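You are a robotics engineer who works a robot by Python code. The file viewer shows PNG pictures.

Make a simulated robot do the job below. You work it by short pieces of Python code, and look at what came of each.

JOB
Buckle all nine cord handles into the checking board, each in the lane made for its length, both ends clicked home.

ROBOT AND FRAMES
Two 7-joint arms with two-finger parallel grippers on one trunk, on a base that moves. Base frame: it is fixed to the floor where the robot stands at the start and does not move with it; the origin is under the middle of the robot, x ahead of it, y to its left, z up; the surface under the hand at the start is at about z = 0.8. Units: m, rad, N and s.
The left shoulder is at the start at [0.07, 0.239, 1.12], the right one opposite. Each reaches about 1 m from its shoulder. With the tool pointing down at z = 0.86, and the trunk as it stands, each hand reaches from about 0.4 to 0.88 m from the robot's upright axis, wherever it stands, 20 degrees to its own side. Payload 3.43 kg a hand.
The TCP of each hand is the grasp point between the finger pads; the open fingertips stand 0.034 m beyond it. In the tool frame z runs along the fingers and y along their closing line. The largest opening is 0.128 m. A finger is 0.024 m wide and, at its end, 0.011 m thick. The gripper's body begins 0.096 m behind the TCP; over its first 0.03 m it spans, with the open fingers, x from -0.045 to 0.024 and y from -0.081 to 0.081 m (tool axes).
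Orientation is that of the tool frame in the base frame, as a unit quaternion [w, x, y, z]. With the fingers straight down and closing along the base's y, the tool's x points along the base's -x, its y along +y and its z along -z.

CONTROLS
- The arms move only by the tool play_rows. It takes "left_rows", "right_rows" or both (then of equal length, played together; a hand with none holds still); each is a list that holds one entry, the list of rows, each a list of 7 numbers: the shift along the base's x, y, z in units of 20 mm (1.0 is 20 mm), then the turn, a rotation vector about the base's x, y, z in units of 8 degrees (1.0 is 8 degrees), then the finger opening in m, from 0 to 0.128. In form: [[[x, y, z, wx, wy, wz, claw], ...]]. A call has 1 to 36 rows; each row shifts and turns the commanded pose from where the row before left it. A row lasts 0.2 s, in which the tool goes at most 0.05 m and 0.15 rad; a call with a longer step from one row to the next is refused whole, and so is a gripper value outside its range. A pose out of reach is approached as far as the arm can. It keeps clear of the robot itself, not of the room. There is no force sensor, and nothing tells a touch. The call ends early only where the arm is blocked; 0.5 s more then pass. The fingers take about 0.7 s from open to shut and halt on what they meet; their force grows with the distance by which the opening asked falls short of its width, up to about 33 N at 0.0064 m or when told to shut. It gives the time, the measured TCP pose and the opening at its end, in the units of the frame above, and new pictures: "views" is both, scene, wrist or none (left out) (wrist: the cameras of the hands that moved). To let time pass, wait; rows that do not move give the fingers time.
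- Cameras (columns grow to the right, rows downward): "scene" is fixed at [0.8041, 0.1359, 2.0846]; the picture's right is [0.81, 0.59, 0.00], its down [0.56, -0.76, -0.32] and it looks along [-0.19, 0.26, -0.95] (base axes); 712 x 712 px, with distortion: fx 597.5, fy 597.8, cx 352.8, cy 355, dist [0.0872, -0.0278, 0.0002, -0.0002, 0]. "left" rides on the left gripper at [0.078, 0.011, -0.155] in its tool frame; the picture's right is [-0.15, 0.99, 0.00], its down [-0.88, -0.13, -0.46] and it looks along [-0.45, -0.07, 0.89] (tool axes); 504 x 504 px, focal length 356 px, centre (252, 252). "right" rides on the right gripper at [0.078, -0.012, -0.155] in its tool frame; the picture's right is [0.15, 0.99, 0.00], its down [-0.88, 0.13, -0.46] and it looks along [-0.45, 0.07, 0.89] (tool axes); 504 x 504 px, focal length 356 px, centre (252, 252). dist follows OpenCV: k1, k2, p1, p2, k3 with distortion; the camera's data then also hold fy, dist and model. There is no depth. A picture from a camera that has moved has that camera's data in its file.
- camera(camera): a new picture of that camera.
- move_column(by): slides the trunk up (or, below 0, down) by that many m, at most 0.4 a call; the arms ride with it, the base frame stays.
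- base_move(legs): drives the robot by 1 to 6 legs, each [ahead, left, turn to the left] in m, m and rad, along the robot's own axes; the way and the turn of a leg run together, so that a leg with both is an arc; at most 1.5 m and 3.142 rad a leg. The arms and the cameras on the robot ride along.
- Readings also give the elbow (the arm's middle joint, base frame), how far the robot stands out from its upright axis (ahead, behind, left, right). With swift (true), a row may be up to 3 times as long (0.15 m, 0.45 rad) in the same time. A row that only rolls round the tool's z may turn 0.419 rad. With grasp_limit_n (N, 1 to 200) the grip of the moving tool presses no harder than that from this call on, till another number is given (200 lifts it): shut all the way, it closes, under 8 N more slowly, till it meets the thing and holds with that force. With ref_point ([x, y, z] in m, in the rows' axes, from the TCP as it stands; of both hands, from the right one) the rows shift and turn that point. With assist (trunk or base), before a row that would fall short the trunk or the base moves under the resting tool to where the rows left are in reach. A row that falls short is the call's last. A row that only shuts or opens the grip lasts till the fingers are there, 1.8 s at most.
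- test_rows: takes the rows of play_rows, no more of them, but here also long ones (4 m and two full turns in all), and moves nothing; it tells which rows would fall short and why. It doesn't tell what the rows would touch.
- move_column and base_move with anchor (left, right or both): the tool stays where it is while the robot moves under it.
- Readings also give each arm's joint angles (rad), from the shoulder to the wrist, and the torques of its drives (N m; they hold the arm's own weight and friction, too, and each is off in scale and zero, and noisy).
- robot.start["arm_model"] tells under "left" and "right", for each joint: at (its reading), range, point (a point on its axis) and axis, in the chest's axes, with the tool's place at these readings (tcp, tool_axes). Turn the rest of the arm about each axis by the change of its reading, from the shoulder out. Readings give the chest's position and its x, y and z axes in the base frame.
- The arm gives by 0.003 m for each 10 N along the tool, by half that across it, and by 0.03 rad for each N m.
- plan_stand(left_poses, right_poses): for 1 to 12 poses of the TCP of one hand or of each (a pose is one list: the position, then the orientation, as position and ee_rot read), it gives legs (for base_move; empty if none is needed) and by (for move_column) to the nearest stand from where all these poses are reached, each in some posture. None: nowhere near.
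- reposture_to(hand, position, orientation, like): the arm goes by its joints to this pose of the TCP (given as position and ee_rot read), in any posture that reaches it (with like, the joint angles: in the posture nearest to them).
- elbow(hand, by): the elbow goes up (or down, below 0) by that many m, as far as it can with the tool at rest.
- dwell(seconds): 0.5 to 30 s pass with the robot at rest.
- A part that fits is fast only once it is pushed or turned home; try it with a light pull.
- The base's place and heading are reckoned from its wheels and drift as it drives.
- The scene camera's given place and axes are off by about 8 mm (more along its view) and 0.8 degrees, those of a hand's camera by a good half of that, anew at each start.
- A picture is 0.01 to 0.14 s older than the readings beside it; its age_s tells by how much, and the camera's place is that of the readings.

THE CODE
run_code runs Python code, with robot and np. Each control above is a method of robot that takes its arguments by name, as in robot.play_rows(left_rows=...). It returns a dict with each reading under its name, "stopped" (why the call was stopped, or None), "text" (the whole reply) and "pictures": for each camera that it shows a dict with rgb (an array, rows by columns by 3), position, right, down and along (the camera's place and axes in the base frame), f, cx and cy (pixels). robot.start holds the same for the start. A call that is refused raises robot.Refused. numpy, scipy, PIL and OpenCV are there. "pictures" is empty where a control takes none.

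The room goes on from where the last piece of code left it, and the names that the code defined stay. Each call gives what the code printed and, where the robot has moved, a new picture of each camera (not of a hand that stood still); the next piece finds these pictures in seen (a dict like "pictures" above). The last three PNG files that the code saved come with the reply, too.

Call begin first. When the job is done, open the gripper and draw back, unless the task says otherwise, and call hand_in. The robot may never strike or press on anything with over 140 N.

Request:
begin()

```text
The code runs in /workdir/runs/start0.
time_s: 0.0
left_position: [0.3303, 0.5037, 1.0355]
left_ee_rot: [-0.001, 0.0, 1.0, -0.001]
left_opening: 0.1279
left_joint angles: [-0.864, 1.508, 1.41, 2.25, 1.901, -2.014, 0.695]
left_joint torques: [7.65, 20.08, 7.99, -0.62, 0.15, -0.31, -0.14]
left_elbow: [0.0772, 0.6687, 1.117]
right_position: [0.5867, 0.1058, 1.1447]
right_ee_rot: [-0.001, 0.001, 1.0, -0.002]
right_opening: 0.1277
right_joint angles: [1.819, -0.059, -1.171, 1.199, 1.674, -2.011, 1.33]
right_joint torques: [26.82, 1.48, 6.78, 1.11, 0.21, -0.03, 0.28]
right_elbow: [0.4803, -0.1863, 1.2355]
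trunk travel left (down, up): [-0.6, 0.34]
robot x, y, heading: [-0.0011, -0.0016, -0.0]
stands out: [0.636, 0.299, 0.745, 0.3]
chest position: [0.0031, 0.0023, 1.1203]
chest axes: [[1.0, 0.0, -0.0032], [0.0, 1.0, -0.0025], [0.0032, 0.0025, 1.0]]
at 0 s; pictures: scene, right, left
```

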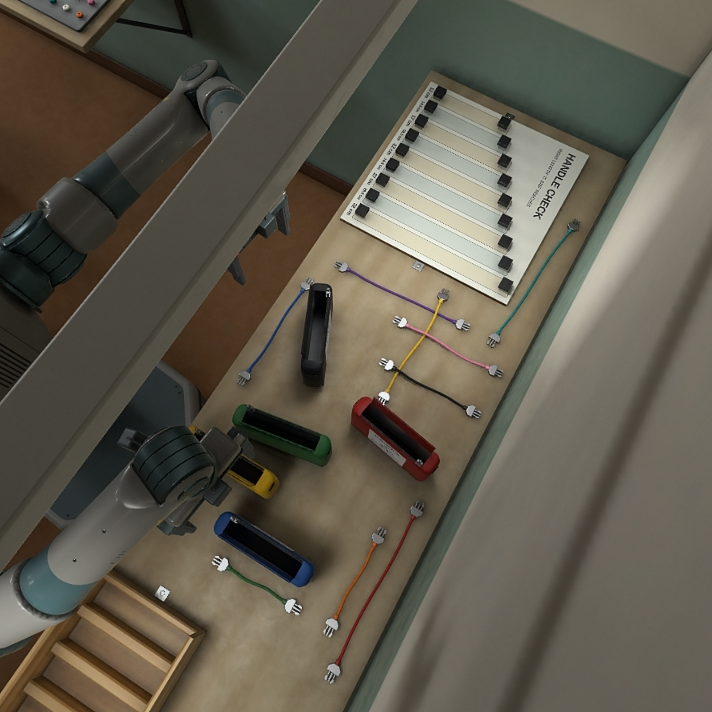

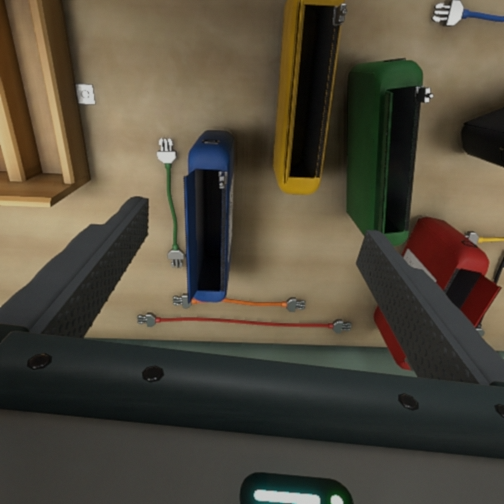

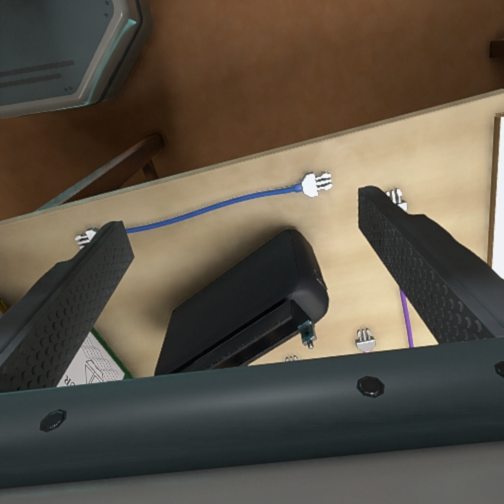

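```python
import json
from PIL import Image
import cv2
s=robot.start
for k,v in s.items():
    if k not in('pictures','text'): print(k,v)
for c,p in s['pictures'].items():
    print(c,{k:(v if k!='rgb' else v.shape) for k,v in p.items()})
def crop(img,box,scale,name):
    im=Image.fromarray(img).crop(box)
    im=im.resize((int(im.width*scale),int(im.height*scale)),Image.BICUBIC); im.save(name)
sc=s['pictures']['scene']['rgb']
crop(sc,(320,60,620,340),4,'a.png')
crop(sc,(200,240,540,460),3.5,'b.png')
crop(sc,(180,470,460,700),4,'c.png')
```

```text
stopped None
time_s 0.0
left_position [0.3303, 0.5037, 1.0355]
left_ee_rot [-0.001, 0.0, 1.0, -0.001]
left_opening 0.1279
left_joint angles [-0.864, 1.508, 1.41, 2.25, 1.901, -2.014, 0.695]
left_joint torques [7.65, 20.08, 7.99, -0.62, 0.15, -0.31, -0.14]
left_elbow [0.0772, 0.6687, 1.117]
right_position [0.5867, 0.1058, 1.1447]
right_ee_rot [-0.001, 0.001, 1.0, -0.002]
right_opening 0.1277
right_joint angles [1.819, -0.059, -1.171, 1.199, 1.674, -2.011, 1.33]
right_joint torques [26.82, 1.48, 6.78, 1.11, 0.21, -0.03, 0.28]
right_elbow [0.4803, -0.1863, 1.2355]
trunk travel left (down, up) [-0.6, 0.34]
robot x, y, heading [-0.0011, -0.0016, -0.0]
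stands out [0.636, 0.299, 0.745, 0.3]
chest position [0.0031, 0.0023, 1.1203]
chest axes [[1.0, 0.0, -0.0032], [0.0, 1.0, -0.0025], [0.0032, 0.0025, 1.0]]
arm_model {'left': {'at': [-0.86341, 1.50796, 1.41092, 2.25008, 1.90031, -2.01394, 0.69377], 'range': [[-1.15192, 2.96706], [-0.40143, 2.56563], [-2.56563, 2.56563], [0.03491, 2.51327], [-2.86234, 2.86234], [-2.00713, 2.00713], [-3.00197, 3.00197]], 'point': [[0.0664, 0.1605, 0.001], [0.0664, 0.2367, 0.0012], [0.0603, 0.365, -0.0038], [0.0738, 0.6663, 0.0017], [0.1646, 0.6304, 0.0578], [0.3229, 0.4977, 0.1563], [0.3232, 0.4979, 0.1013]], 'axis': [[0.0, -1.0, -0.0025], [0.6523, 0.0019, -0.758], [0.0475, -0.9981, 0.0385], [0.5235, -0.0079, -0.852], [-0.6917, 0.5799, -0.4304], [-0.6401, -0.7683, -0.0064], [-0.0055, -0.0038, 1.0]], 'slides': [False, False, False, False, False, False, False], 'tcp': [0.3242, 0.4986, -0.0797], 'tool_axes': [[-1.0, 0.0008, -0.0055], [0.0008, 1.0, 0.0038], [0.0055, 0.0038, -1.0]]}, 'right': {'at': [1.81776, -0.05882, -1.17094, 1.19887, 1.67412, -2.01132, 1.33081], 'range': [[-1.15192, 2.96706], [-0.40143, 2.56563], [-2.56563, 2.56563], [0.03491, 2.51327], [-2.86234, 2.86234], [-2.00713, 2.00713], [-3.00197, 3.00197]], 'point': [[0.0664, -0.166, 0.0002], [0.0664, -0.2422, 0.0], [0.1907, -0.2347, 0.0318], [0.4759, -0.1873, 0.1179], [0.53, -0.102, 0.1675], [0.5787, 0.0987, 0.2661], [0.579, 0.099, 0.2111]], 'axis': [[0.0, -1.0, -0.0025], [0.2476, 0.0024, -0.9689], [0.9672, 0.0581, 0.2473], [-0.2059, -0.3908, 0.8971], [0.2129, 0.8769, 0.4309], [0.9713, -0.238, 0.0044], [0.0054, 0.0038, -1.0]], 'slides': [False, False, False, False, False, False, False], 'tcp': [0.58, 0.0996, 0.0301], 'tool_axes': [[-1.0, 0.0002, -0.0054], [0.0002, 1.0, 0.0038], [0.0054, 0.0038, -1.0]]}}
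scene {'position': array([0.8041, 0.1359, 2.0846]), 'right': array([0.8061, 0.5918, 0.    ]), 'down': array([ 0.5604, -0.7633, -0.3215]), 'along': array([-0.1903,  0.2592, -0.9469]), 'f': 597.5, 'cx': 352.8, 'cy': 355.0, 'fy': 597.8, 'dist': array([ 0.0872, -0.0278,  0.0002, -0.0002,  0.    ]), 'model': 'radial', 'age_s': 0.103, 'rgb': (712, 712, 3)}
right {'position': array([0.5102, 0.0942, 1.3018]), 'right': array([-0.1448,  0.9895, -0.002 ]), 'down': array([0.8806, 0.1298, 0.4557]), 'along': array([ 0.4512,  0.0643, -0.8901]), 'f': 355.9, 'cx': 252.0, 'cy': 252.0, 'age_s': 0.029, 'rgb': (504, 504, 3)}
left {'position': array([0.2545, 0.5164, 1.189 ]), 'right': array([ 0.1471,  0.9891, -0.0024]), 'down': array([ 0.8807, -0.1298,  0.4556]), 'along': array([ 0.4503, -0.0692, -0.8902]), 'f': 355.9, 'cx': 252.0, 'cy': 252.0, 'age_s': 0.025, 'rgb': (504, 504, 3)}
at 0 s; pictures: a.png, b.png, c.png
```

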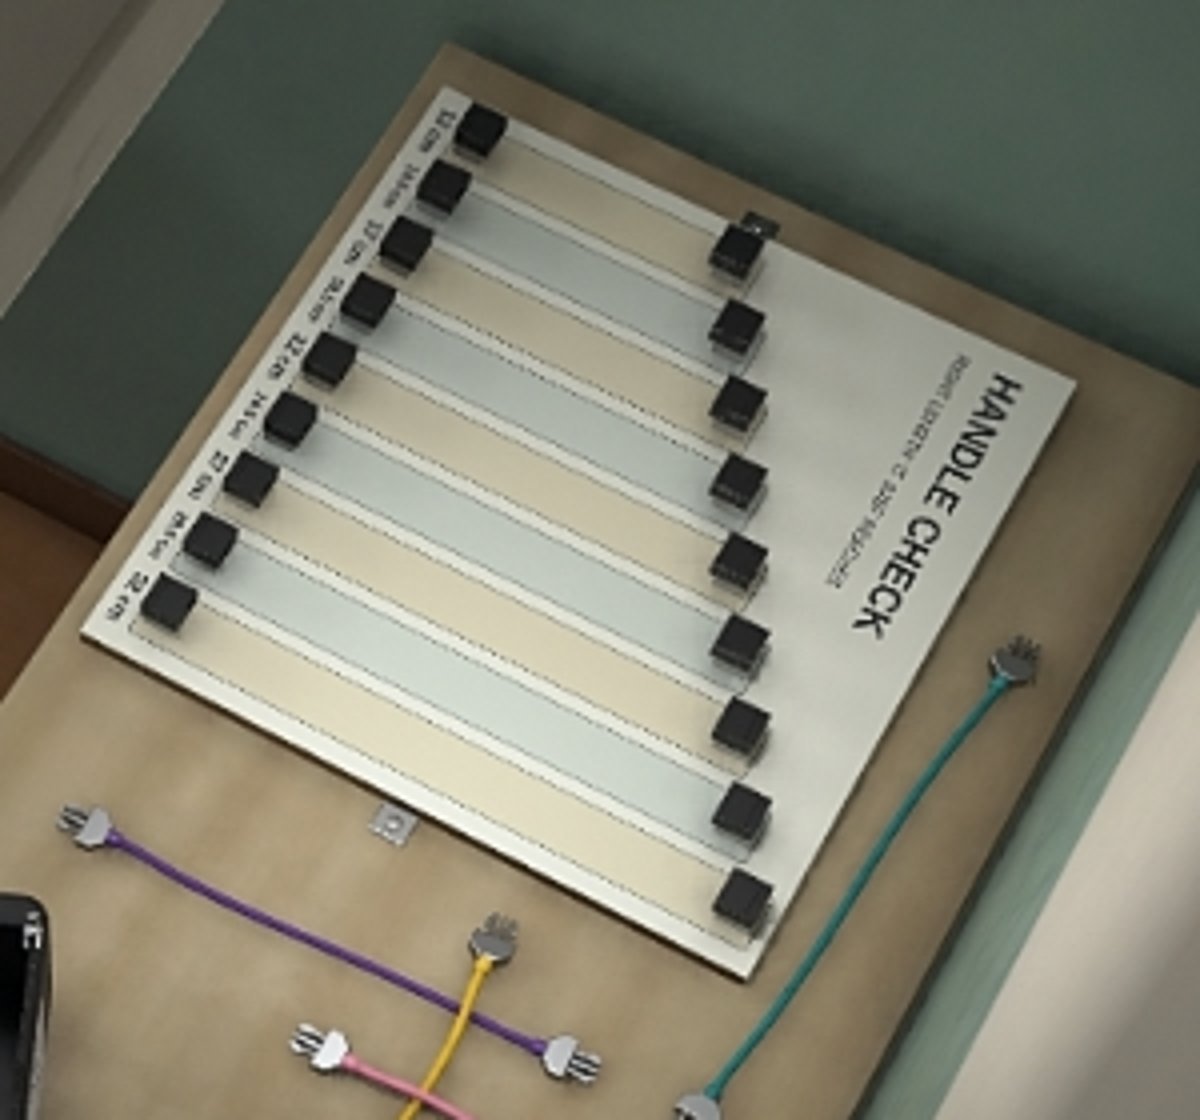

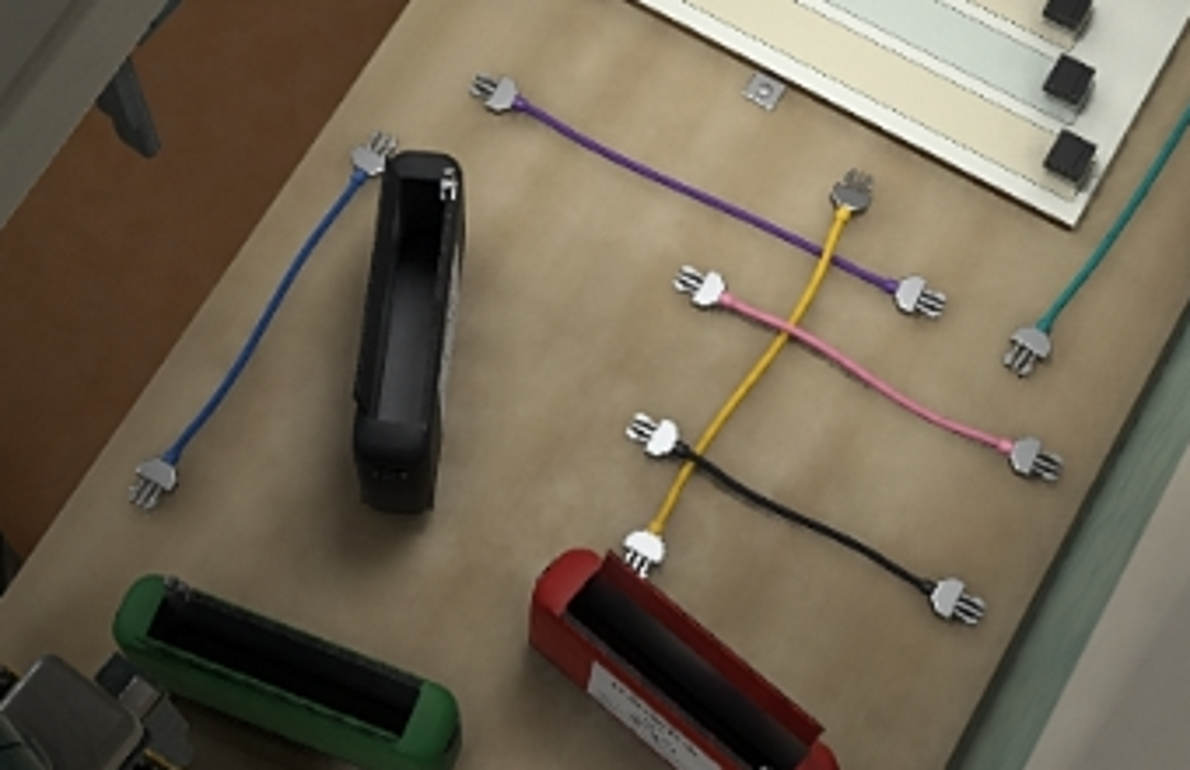

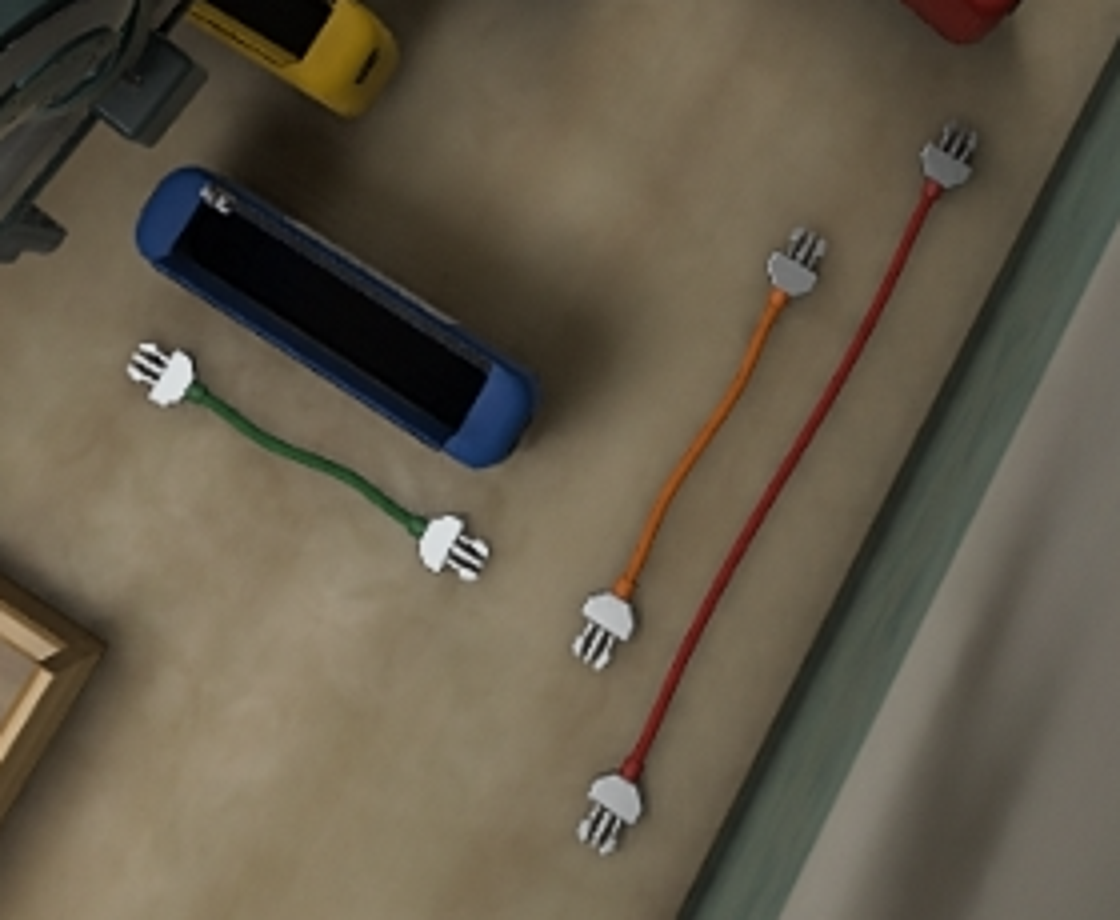

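```python
def proj(p,P):
    P=np.asarray(P,float); d=P-p['position']
    x=d@p['right']; y=d@p['down']; z=d@p['along']
    x=x/z;y=y/z
    if 'dist' in p and p['dist'] is not None:
        k1,k2,p1,p2,k3=p['dist']; r2=x*x+y*y; g=1+k1*r2+k2*r2**2+k3*r2**3
        x,y=x*g+2*p1*x*y+p2*(r2+2*x*x), y*g+p1*(r2+2*y*y)+2*p2*x*y
    return np.stack([p['cx']+p['f']*x,p['cy']+p.get('fy',p['f'])*y],-1)
def ray(p,uv):
    uv=np.asarray(uv,float)
    x=(uv[...,0]-p['cx'])/p['f']; y=(uv[...,1]-p['cy'])/p.get('fy',p['f'])
    if 'dist' in p and p['dist'] is not None:
        k1,k2,p1,p2,k3=p['dist']; x0,y0=x.copy(),y.copy()
        for _ in range(20):
            r2=x*x+y*y; g=1+k1*r2+k2*r2**2+k3*r2**3
            x,y=(x0-2*p1*x*y-p2*(r2+2*x*x))/g,(y0-p1*(r2+2*y*y)-2*p2*x*y)/g
    d=x[...,None]*p['right']+y[...,None]*p['down']+p['along']
    return d/np.linalg.norm(d,axis=-1,keepdims=True)
def bp(p,uv,z):
    d=ray(p,uv); t=(z-p['position'][2])/d[...,2]
    return p['position']+t[...,None]*d
def rect(p,xr,yr,z,res,name=None,grid=0.05):
    # top view: x up, y to the left
    xs=np.arange(xr[1],xr[0],-res); ys=np.arange(yr[1],yr[0],-res)
    X,Y=np.meshgrid(xs,ys,indexing='ij')
    uv=proj(p,np.stack([X,Y,np.full_like(X,z)],-1)).astype(np.float32)
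    im=cv2.remap(p['rgb'],uv[...,0],uv[...,1],cv2.INTER_CUBIC)
    if grid:
        im=im.copy()
        for x in np.arange(np.ceil(xr[0]/grid)*grid,xr[1],grid):
            r=int(round((xr[1]-x)/res)); cv2.line(im,(0,r),(12,r),(255,255,0),1); cv2.putText(im,f'{x:.3f}'.rstrip('0'),(14,r+4),0,0.4,(255,255,0),1)
            for y in np.arange(np.ceil(yr[0]/grid)*grid,yr[1],grid):
                c=int(round((yr[1]-y)/res)); cv2.circle(im,(c,r),1,(255,0,255),-1)
        for y in np.arange(np.ceil(yr[0]/grid)*grid,yr[1],grid):
            c=int(round((yr[1]-y)/res)); cv2.line(im,(c,0),(c,12),(255,255,0),1); cv2.putText(im,f'{y:.3f}'.rstrip('0'),(c-14,24),0,0.4,(255,255,0),1)
    if name: Image.fromarray(im).save(name)
    return im
S0=s['pictures']['scene']
rect(S0,(0.2,1.2),(-0.5,1.4),0.8,0.0012,'a.png',0.1);
```

```text
at 0 s; pictures: a.png
```

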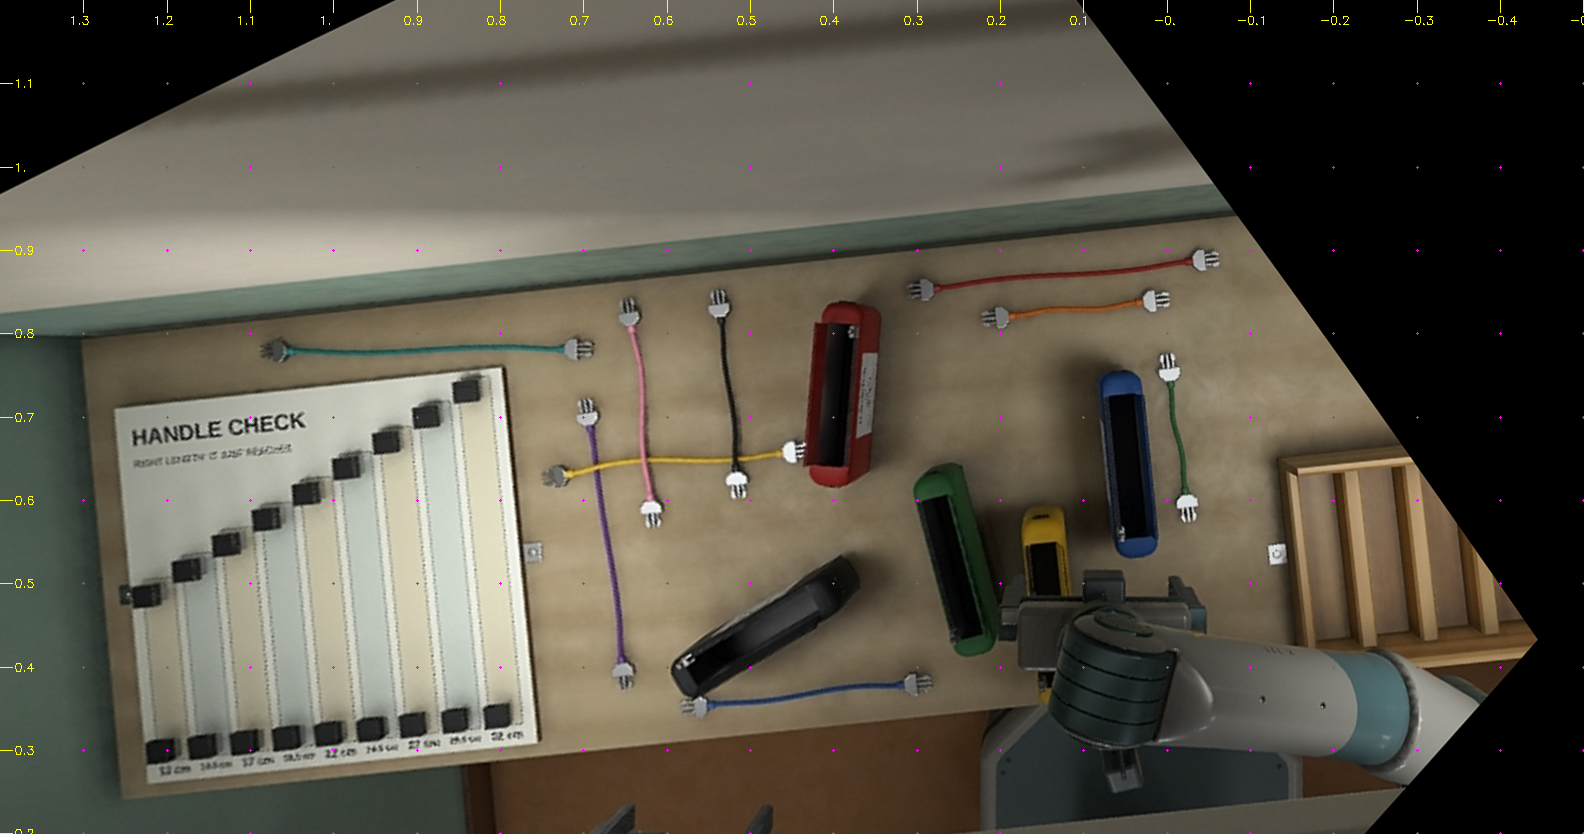

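```python
import time
from scipy.spatial.transform import Rotation as Rot
np.set_printoptions(precision=4,suppress=True,linewidth=160)
R=dict(s)
def upd(r):
    global R
    for k,v in r.items():
        if k not in('pictures','text'): R[k]=v
    if r.get('stopped'): print('STOPPED:',r['stopped'])
    return r
def q2R(q): return Rot.from_quat([q[1],q[2],q[3],q[0]])
def R2q(r):
    q=r.as_quat(); return [q[3],q[0],q[1],q[2]]
def pose(h): return np.array(R[h+'_position']),q2R(R[h+'_ee_rot'])
DOWN=q2R([0,0,1,0])
def ori(yaw=0,pitch=0,roll=0):
    # yaw about z (deg); pitch>0: fingers point toward +x (of the yawed frame)
    return Rot.from_euler('z',yaw,degrees=True)*Rot.from_euler('y',-pitch,degrees=True)*Rot.from_euler('x',roll,degrees=True)*DOWN
def mkrows(p0,r0,p1,r1,g,step=0.04,astep=0.13,nmin=1):
    dp=np.array(p1)-p0; dr=(r1*r0.inv()).as_rotvec()
    n=max(nmin,int(np.ceil(np.linalg.norm(dp)/step)),int(np.ceil(np.linalg.norm(dr)/astep)))
    return [list(dp/n/0.02)+list(dr/n/np.radians(8))+[g] for _ in range(n)]
G={'left':0.128,'right':0.128}
def play(h,rows,views='none',**kw):
    r=None
    for i in range(0,len(rows),36):
        ch=[[float(x) for x in row] for row in rows[i:i+36]]
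        last=i+36>=len(rows)
        a={h+'_rows':[ch]}
        if last and views!='none': a['views']=views
        r=upd(robot.play_rows(**a,**kw))
        if r.get('stopped'): break
    return r
for uv in [(95,55),(160,92),(330,185),(345,192)]:
    print(uv,bp(S0,uv,0.0))
for uv in [(431,70),(627,158),(340,712),(200,405)]:
    print(uv,bp(S0,uv,0.8))
print(s['text'])
crop(sc,(0,0,440,440),2.5,'a.png')
```

```text
(95, 55) [-1.3066  1.1464  0.    ]
(160, 92) [-0.964   1.1696  0.    ]
(330, 185) [-0.1191  1.2375  0.    ]
(345, 192) [-0.0509  1.2473  0.    ]
(431, 70) [0.2412 1.2528 0.8   ]
(627, 158) [0.7899 1.3092 0.8   ]
(340, 712) [ 0.9388 -0.0874  0.8   ]
(200, 405) [0.3442 0.1958 0.8   ]
time_s: 0.0
left_position: [0.3303, 0.5037, 1.0355]
left_ee_rot: [-0.001, 0.0, 1.0, -0.001]
left_opening: 0.1279
left_joint angles: [-0.864, 1.508, 1.41, 2.25, 1.901, -2.014, 0.695]
left_joint torques: [7.65, 20.08, 7.99, -0.62, 0.15, -0.31, -0.14]
left_elbow: [0.0772, 0.6687, 1.117]
right_position: [0.5867, 0.1058, 1.1447]
right_ee_rot: [-0.001, 0.001, 1.0, -0.002]
right_opening: 0.1277
right_joint angles: [1.819, -0.059, -1.171, 1.199, 1.674, -2.011, 1.33]
right_joint torques: [26.82, 1.48, 6.78, 1.11, 0.21, -0.03, 0.28]
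right_elbow: [0.4803, -0.1863, 1.2355]
trunk travel left (down, up): [-0.6, 0.34]
robot x, y, heading: [-0.0011, -0.0016, -0.0]
stands out: [0.636, 0.299, 0.745, 0.3]
chest position: [0.0031, 0.0023, 1.1203]
chest axes: [[1.0, 0.0, -0.0032], [0.0, 1.0, -0.0025], [0.0032, 0.0025, 1.0]]
at 0 s; pictures: a.png
```

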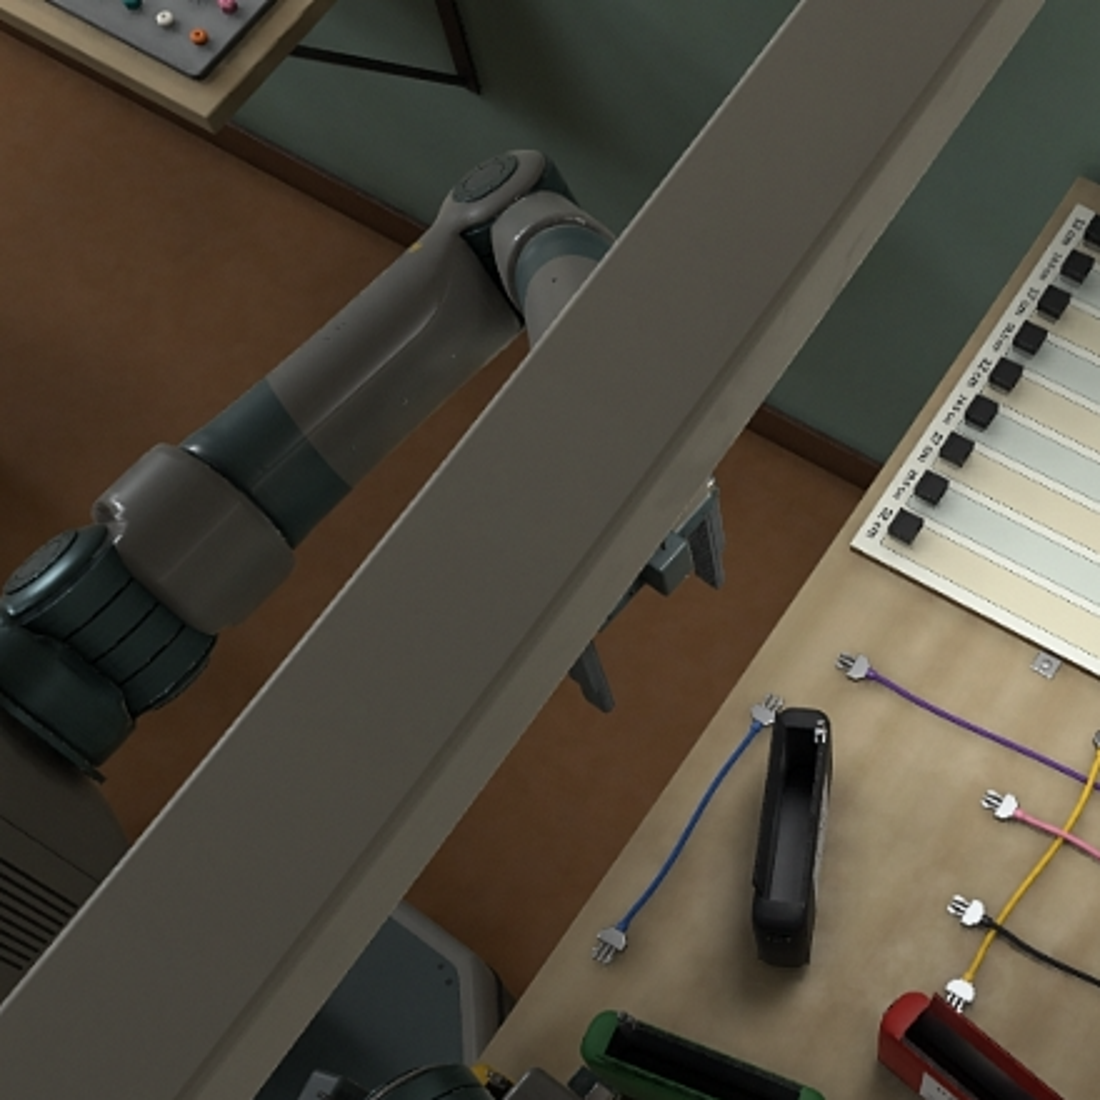

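```python
def go(h,p,r=None,g=None,views='none',step=0.04,astep=0.13,nmin=1,hold=0,**kw):
    p0,r0=pose(h)
    if r is None: r=r0
    if g is None: g=G[h]
    G[h]=g
    rows=mkrows(p0,r0,p,r,g,step,astep,nmin)+[[0]*6+[g]]*hold
    out=play(h,rows,views,**kw)
    p1,r1=pose(h)
    e=np.linalg.norm(p1-p); ea=np.degrees((r1*r.inv()).magnitude())
    if e>0.002 or ea>1: print('  go err',h,(p1-np.array(p)),round(ea,2))
    return out
def test(h,p,r):
    p0,r0=pose(h)
    rows=mkrows(p0,r0,p,r,G[h],0.05,0.15)
    if len(rows)>36: rows=mkrows(p0,r0,p,r,G[h],0.15,0.45)
    return robot.test_rows(**{h+'_rows':[[[float(x) for x in q] for q in rows]]})['text']
def st(h=None):
    for k,v in R.items():
        if k=='arm_model':continue
        if h is None or k.startswith(h) or not (k.startswith('left') or k.startswith('right')): print(k,v)
print(test('left',[0.42,0.72,0.98],ori(6)))
r=go('left',[0.42,0.72,0.98],ori(6),views='wrist')
print(r['text'])
```

```text
every row is in reach
  go err left [-0.0011 -0.0009  0.0015] 0.17
time_s: 2.8
left_position: [0.4189, 0.7191, 0.9815]
left_ee_rot: [-0.001, -0.052, 0.999, 0.001]
left_opening: 0.1279
left_joint angles: [-0.888, 1.552, 1.185, 1.546, 1.546, -1.862, 0.058]
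left_joint torques: [11.67, 23.74, 10.66, 2.52, 0.09, -0.31, -0.13]
left_elbow: [0.0977, 0.6669, 1.1228]
right_position: [0.5864, 0.1058, 1.1448]
right_ee_rot: [-0.001, 0.001, 1.0, -0.002]
right_opening: 0.1277
right_joint angles: [1.819, -0.058, -1.171, 1.201, 1.676, -2.012, 1.332]
right_joint torques: [27.12, 0.95, 6.38, 1.22, 0.23, 0.0, 0.28]
right_elbow: [0.4792, -0.1852, 1.2354]
left joints allow a turn about the tool's z of: [2.967, -2.967]
trunk travel left (down, up): [-0.6, 0.34]
robot x, y, heading: [-0.0011, -0.0016, -0.0]
stands out: [0.636, 0.299, 0.801, 0.3]
chest position: [0.0033, 0.0027, 1.1203]
chest axes: [[1.0, 0.0, -0.0034], [0.0, 1.0, -0.0028], [0.0034, 0.0028, 1.0]]
at 3 s; pictures: scene, left
```

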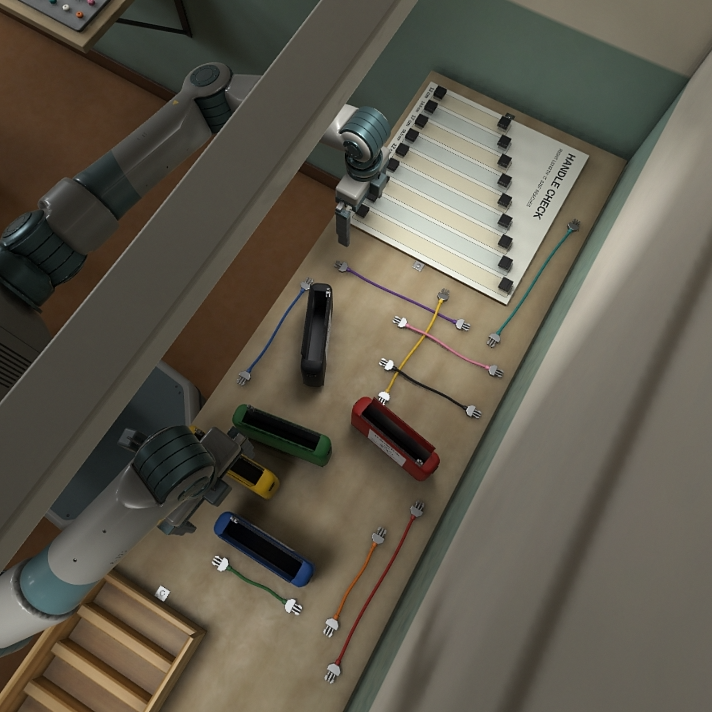

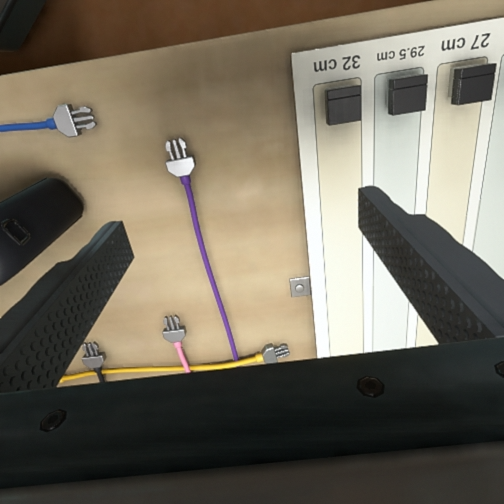

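```python
PICS=[]
def keep(p,tag,h=None):
    p=dict(p); p['tag']=tag
    if h: p['hand']=h; p['tcp'],p['rot']=pose(h)
    PICS.append(p); return p
A1=keep(seen['left'],'A1','left')
r=go('left',[0.42,0.70,0.90],ori(6),views='wrist')
A2=keep(r['pictures']['left'],'A2','left')
crop(A2['rgb'],(0,0,504,380),2.5,'a.png')
```

```text
go err left [ 0.0026 -0.0017  0.0002] 0.17
at 4 s; pictures: scene, left, a.png
```

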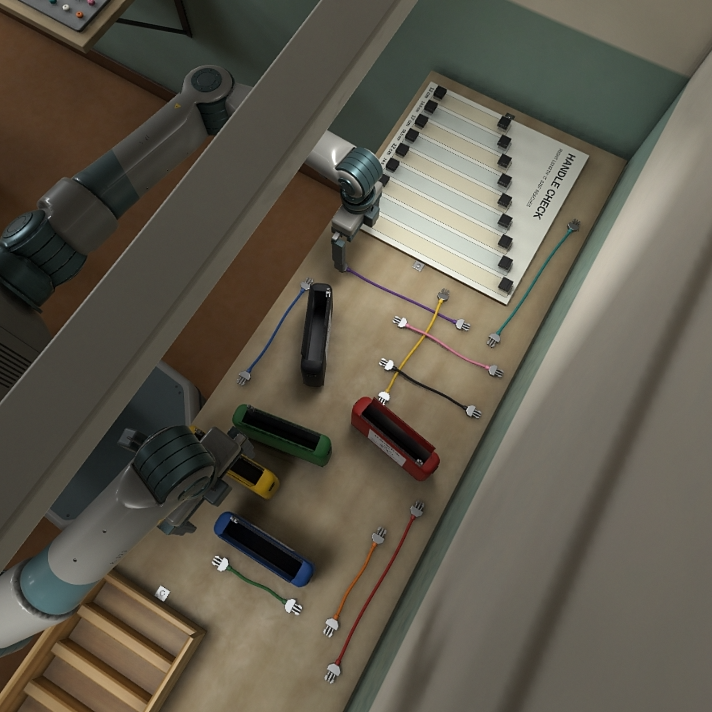

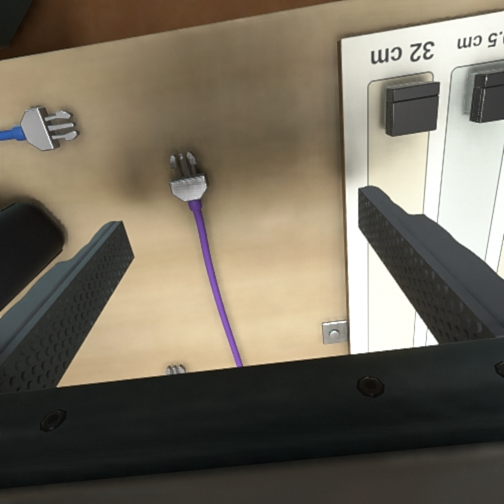

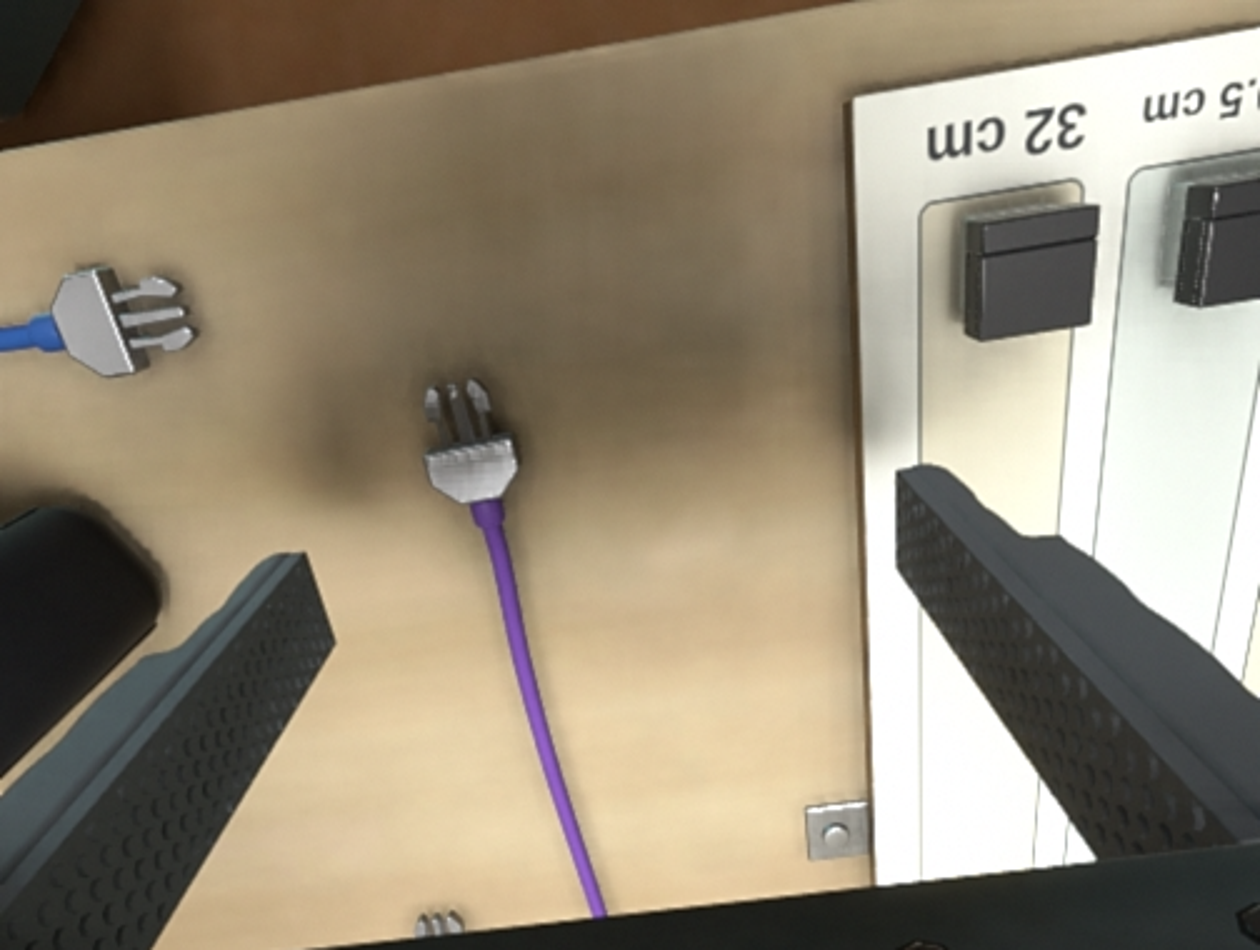

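```python
go('left',[0.42,0.70,1.02],ori(6))
print(test('left',[0.48,0.42,1.03],ori(0)))
print(test('right',[0.42,-0.35,1.14],ori(0)))
```

```text
every row is in reach
every row is in reach
at 5 s; pictures: scene, left
```

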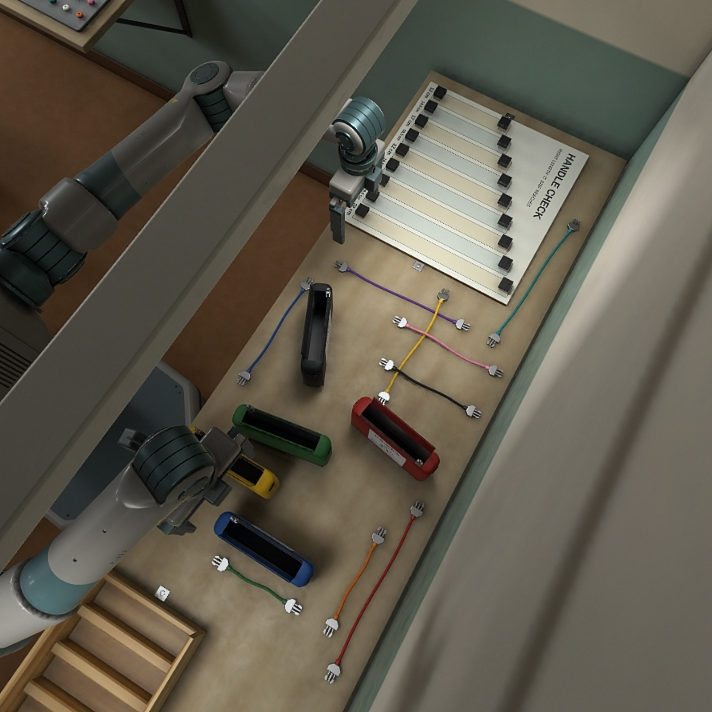

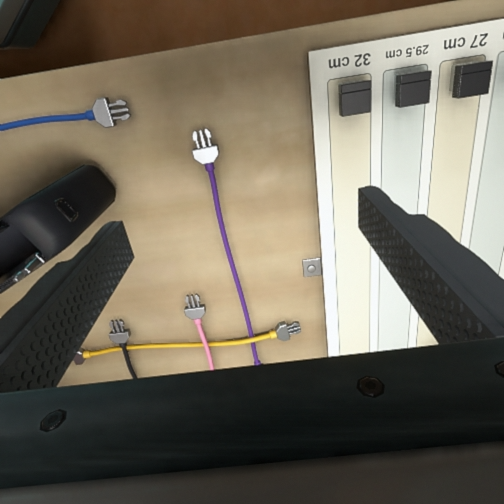

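```python
A3=keep(seen['left'],'A3','left')
t=test('right',[0.50,0.22,1.15],ori(95,55)); print(t)
if t.startswith('every'):
    r=go('right',[0.50,0.22,1.15],ori(95,55),views='wrist')
    B1=keep(r['pictures']['right'],'B1','right')
    Image.fromarray(B1['rgb'][::-1,::-1]).resize((1008,1008),Image.BICUBIC).save('a.png')
    st('right')
```

```text
every row is in reach
stopped None
text time_s: 0.0
left_position: [0.3303, 0.5037, 1.0355]
left_ee_rot: [-0.001, 0.0, 1.0, -0.001]
left_opening: 0.1279
left_joint angles: [-0.864, 1.508, 1.41, 2.25, 1.901, -2.014, 0.695]
left_joint torques: [7.65, 20.08, 7.99, -0.62, 0.15, -0.31, -0.14]
left_elbow: [0.0772, 0.6687, 1.117]
right_position: [0.5867, 0.1058, 1.1447]
right_ee_rot: [-0.001, 0.001, 1.0, -0.002]
right_opening: 0.1277
right_joint angles: [1.819, -0.059, -1.171, 1.199, 1.674, -2.011, 1.33]
right_joint torques: [26.82, 1.48, 6.78, 1.11, 0.21, -0.03, 0.28]
right_elbow: [0.4803, -0.1863, 1.2355]
trunk travel left (down, up): [-0.6, 0.34]
robot x, y, heading: [-0.0011, -0.0016, -0.0]
stands out: [0.636, 0.299, 0.745, 0.3]
chest position: [0.0031, 0.0023, 1.1203]
chest axes: [[1.0, 0.0, -0.0032], [0.0, 1.0, -0.0025], [0.0032, 0.0025, 1.0]]
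time_s 8.9
right_position [0.4991, 0.2192, 1.1509]
right_ee_rot [-0.311, 0.653, -0.601, -0.341]
right_opening 0.1277
right_joint angles [1.489, 0.113, -0.993, 1.766, 1.618, -1.182, -0.017]
right_joint torques [25.16, -0.99, 7.96, 1.91, 0.39, 0.89, 0.28]
right_elbow [0.4984, -0.2613, 1.1053]
trunk travel left (down, up) [-0.6, 0.34]
robot x, y, heading [-0.0011, -0.0016, -0.0]
stands out [0.589, 0.299, 0.783, 0.331]
chest position [0.0041, 0.0032, 1.1213]
chest axes [[1.0, 0.0, -0.0033], [0.0, 1.0, -0.0026], [0.0033, 0.0026, 1.0]]
pictures {'scene': {'position': array([0.8041, 0.1359, 2.0846]), 'right': array([0.8061, 0.5918, 0.    ]), 'down': array([ 0.5604, -0.7633, -0.3215]), 'along': array([-0.1903,  0.2592, -0.9469]), 'f': 597.5, 'cx': 352.8, 'cy': 355.0, 'fy': 597.8, 'dist': array([ 0.0872, -0.0278,  0.0002, -0.0002,  0.    ]), 'model': 'radial', 'age_s': 0.103, 'rgb': array([[[151, 134, 108],
        [151, 134, 107],
        [150, 134, 107],
        ...,
        [112, 106,  90],
        [112, 108,  91],
        [111, 107,  90]],

       [[151, 135, 108],
        [149, 133, 106],
        [148, 132, 105],
        ...,
        [112, 107,  91],
        [111, 106,  90],
        [112, 107,  91]],

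       [[150, 135, 110],
        [151, 136, 111],
        [150, 135, 108],
        ...,
        [113, 106,  91],
        [113, 107,  91],
        [113, 107,  91]],

       ...,

       [[ 97,  69,  38],
        [102,  74,  43],
        [103,  75,  43],
        ...,
        [ 99,  95,  86],
        [100,  95,  86],
        [ 99,  93,  84]],

       [[100,  72,  40],
        [102,  74,  42],
        [103,  75,  43],
        ...,
        [ 98,  93,  84],
        [ 99,  94,  86],
        [101,  95,  86]],

       [[102,  74,  42],
        [103,  74,  42],
        [105,  75,  43],
        ...,
        [ 98,  94,  84],
        [100,  95,  87],
        [100,  94,  87]]], shape=(712, 712, 3), dtype=uint8)}, 'right': {'position': array([0.5102, 0.0942, 1.3018]), 'right': array([-0.1448,  0.9895, -0.002 ]), 'down': array([0.8806, 0.1298, 0.4557]), 'along': array([ 0.4512,  0.0643, -0.8901]), 'f': 355.9, 'cx': 252.0, 'cy': 252.0, 'age_s': 0.029, 'rgb': array([[[ 62,  39,  17],
        [ 56,  34,  13],
        [ 51,  31,  10],
        ...,
        [165, 149, 119],
        [165, 149, 119],
        [165, 148, 119]],

       [[ 63,  40,  18],
        [ 58,  36,  15],
        [ 52,  31,  11],
        ...,
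        [166, 150, 119],
        [165, 149, 119],
        [166, 149, 119]],

       [[ 67,  44,  20],
        [ 61,  39,  16],
        [ 54,  33,  12],
        ...,
        [166, 150, 120],
        [166, 149, 119],
        [167, 150, 120]],

       ...,

       [[ 68,  66,  61],
        [ 70,  67,  62],
        [ 70,  67,  62],
        ...,
        [ 86,  85,  79],
        [ 86,  85,  79],
        [ 85,  85,  80]],

       [[ 68,  67,  62],
        [ 69,  67,  62],
        [ 70,  68,  63],
        ...,
        [ 86,  86,  80],
        [ 86,  86,  80],
        [ 84,  84,  79]],

       [[ 68,  67,  63],
        [ 68,  66,  62],
        [ 70,  67,  63],
        ...,
        [ 86,  85,  80],
        [ 87,  86,  81],
        [ 85,  85,  80]]], shape=(504, 504, 3), dtype=uint8)}, 'left': {'position': array([0.2545, 0.5164, 1.189 ]), 'right': array([ 0.1471,  0.9891, -0.0024]), 'down': array([ 0.8807, -0.1298,  0.4556]), 'along': array([ 0.4503, -0.0692, -0.8902]), 'f': 355.9, 'cx': 252.0, 'cy': 252.0, 'age_s': 0.025, 'rgb': array([[[ 49,  53,  52],
        [ 50,  54,  54],
        [ 50,  56,  55],
        ...,
        [ 87,  58,  34],
        [ 86,  59,  35],
        [ 86,  60,  36]],

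       [[ 48,  53,  52],
        [ 51,  56,  55],
        [ 51,  57,  56],
        ...,
        [ 89,  60,  37],
        [ 87,  59,  35],
        [ 86,  60,  36]],

       [[ 48,  54,  53],
        [ 50,  57,  56],
        [ 51,  58,  56],
        ...,
        [ 88,  59,  36],
        [ 88,  60,  36],
        [ 87,  59,  35]],

       ...,

       [[101,  99,  96],
        [100,  99,  96],
        [ 99, 100,  95],
        ...,
        [107, 107, 103],
        [107, 107, 103],
        [108, 107, 103]],

       [[102, 101,  98],
        [101, 100,  97],
        [101, 102,  97],
        ...,
        [106, 106, 103],
        [107, 107, 104],
        [106, 106, 104]],

       [[104, 103, 100],
        [104, 103, 100],
        [101, 101,  97],
        ...,
        [107, 107, 105],
        [107, 107, 105],
        [107, 107, 103]]], shape=(504, 504, 3), dtype=uint8)}}
right joints allow a turn about the tool's z of [2.967, -2.967]
at 9 s; pictures: scene, right, a.png
```

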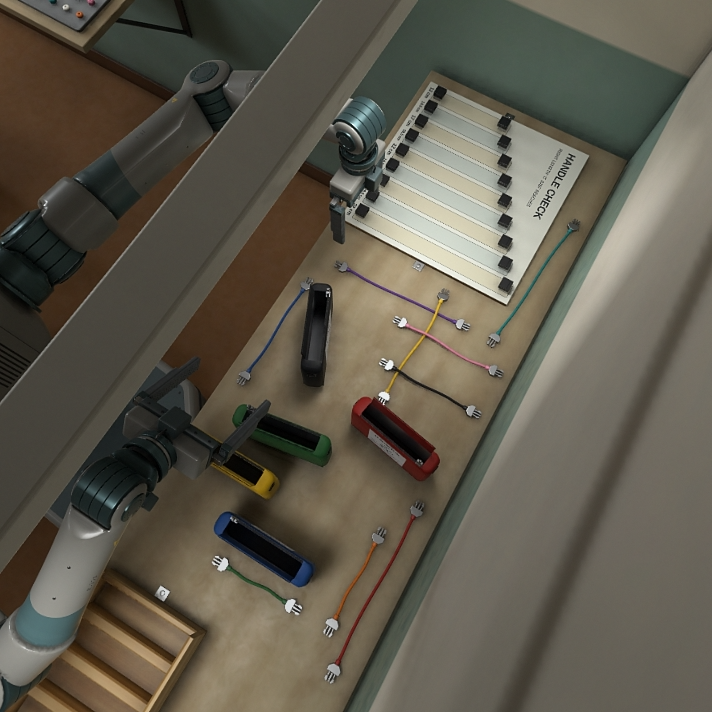

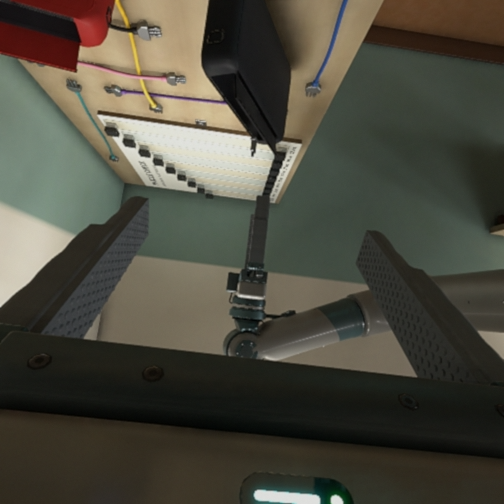

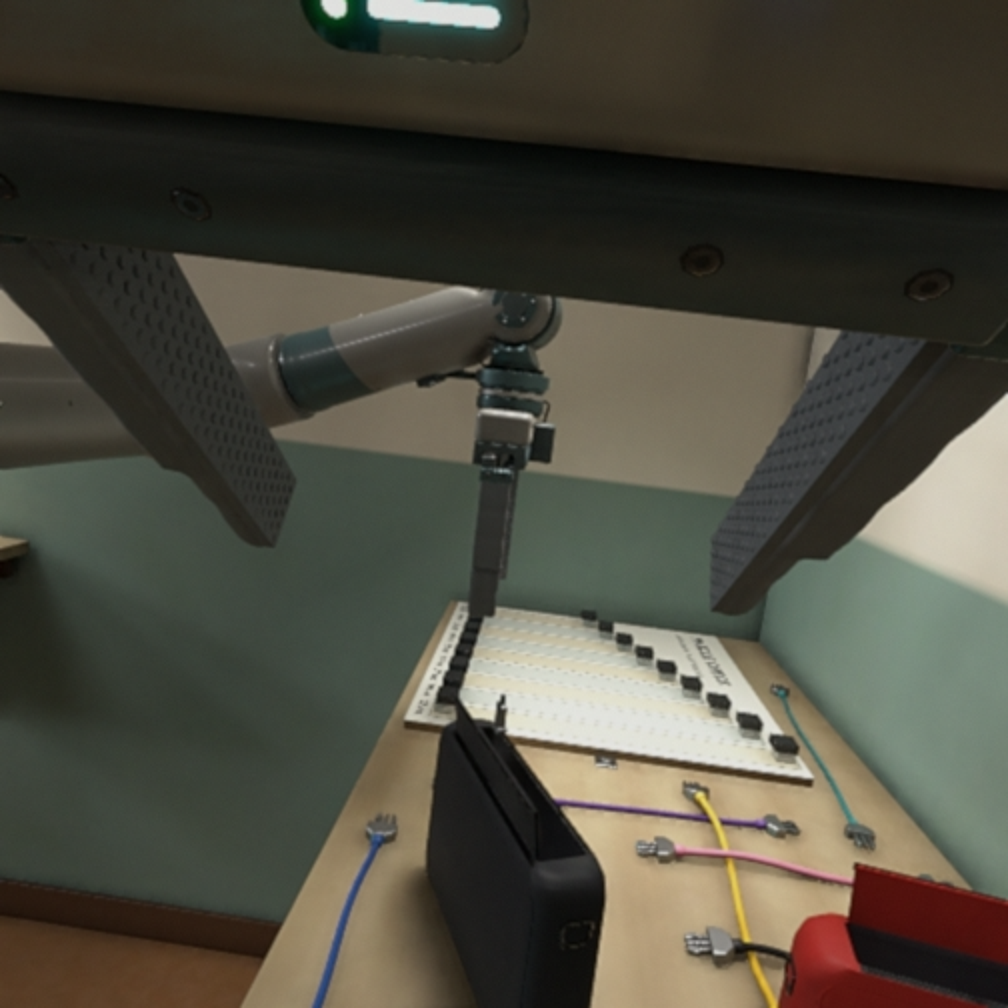

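```python
R.pop('text',None);R.pop('pictures',None)
def tri(obs):
    A=np.zeros((3,3));b=np.zeros(3)
    for p,uv in obs:
        d=ray(p,np.array(uv,float)); M=np.eye(3)-np.outer(d,d); A+=M; b+=M@p['position']
    X=np.linalg.solve(A,b)
    return X,[np.round(proj(p,X)-uv,1).tolist() for p,uv in obs]
L0=s['pictures']['left']; R0=s['pictures']['right']
print('black zip',tri([(S0,(329,294)),(B1,(254,147)),(L0,(308,335))]))
print('blue zip',tri([(S0,(233,519)),(R0,(222,179))]))
print('bolt',tri([(S0,(418,266)),(A1,(300,287)),(A2,(334,333)),(A3,(311,268))]))
print('bolt',tri([(A1,(300,287)),(A2,(334,333)),(A3,(311,268)),(B1,(201,123))]))
print('board corner',tri([(A1,(293,53)),(A2,(341.5,39)),(A3,(309,51)),(B1,(301,144))]))
print('shelf corner',tri([(S0,(85,52)),(B1,(491,233))]))
print('wall corner', tri([(S0,(685,77)),(B1,(97,256))]))
print('wall/floor',bp(B1,(503,64),0.1),bp(B1,(370,41),0.1),bp(B1,(503,45),0.0),bp(B1,(380,26),0.0))
print(test('right',[0.45,-0.30,1.14],ori(0)))
go('right',[0.45,-0.30,1.14],ori(0))
go('left',[0.48,0.45,1.04],ori(0))
st()
```

```text
black zip (array([0.4617, 0.5296, 0.9517]), [[3.0, -0.9], [3.8, -0.5], [-4.3, 2.2]])
blue zip (array([0.5966, 0.0737, 1.0024]), [[2.4, -3.3], [-7.6, -0.7]])
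bolt (array([0.5449, 0.7602, 0.8186]), [[3.0, -2.4], [-3.8, -1.6], [-2.6, 0.0], [-1.7, -2.0]])
bolt (array([0.5528, 0.7647, 0.8116]), [[-0.5, 1.0], [0.5, 1.7], [1.1, 0.8], [1.4, -0.9]])
board corner (array([0.3328, 0.754 , 0.8226]), [[-1.0, 3.0], [1.4, 1.6], [1.6, 3.6], [2.6, 0.2]])
shelf corner (array([-0.1829,  0.6783,  1.0082]), [[51.8, 20.4], [50.5, 24.3]])
wall corner (array([0.816 , 1.2608, 1.0894]), [[7.0, 10.7], [7.6, 3.6]])
wall/floor [-0.5833  1.1953  0.1   ] [-0.0275  1.2428  0.1   ] [-0.5958  1.2097  0.    ] [-0.0771  1.2674  0.    ]
every row is in reach
  go err right [ 0.0012 -0.0011  0.0034] 0.47
  go err left [-0.0033 -0.0024 -0.0026] 0.47
stopped None
time_s 15.9
left_position [0.4767, 0.4476, 1.0374]
left_ee_rot [0.001, 0.0, 1.0, -0.004]
left_opening 0.1279
left_joint angles [-0.81, 1.885, 1.079, 1.99, 1.871, -1.691, 0.695]
left_joint torques [17.53, 20.32, 9.51, -0.92, 0.06, -0.2, -0.15]
left_elbow [0.1962, 0.6409, 1.2217]
right_position [0.4499, -0.3009, 1.1423]
right_ee_rot [0.002, -0.003, 1.0, 0.002]
right_opening 0.1277
right_joint angles [2.129, 0.993, -1.517, 2.053, 2.098, -1.869, 1.143]
right_joint torques [17.93, -9.29, 5.73, -2.5, 0.25, -0.02, 0.24]
right_elbow [0.2892, -0.5831, 1.2619]
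trunk travel left (down, up) [-0.6, 0.34]
robot x, y, heading [-0.0011, -0.0016, -0.0]
stands out [0.53, 0.299, 0.719, 0.652]
chest position [0.0033, 0.0005, 1.1217]
chest axes [[1.0, -0.0001, -0.003], [0.0001, 1.0, -0.0005], [0.003, 0.0005, 1.0]]
left joints allow a turn about the tool's z of [3.665, -2.269]
right joints allow a turn about the tool's z of [1.92, -4.189]
at 16 s; pictures: scene, right, left
```

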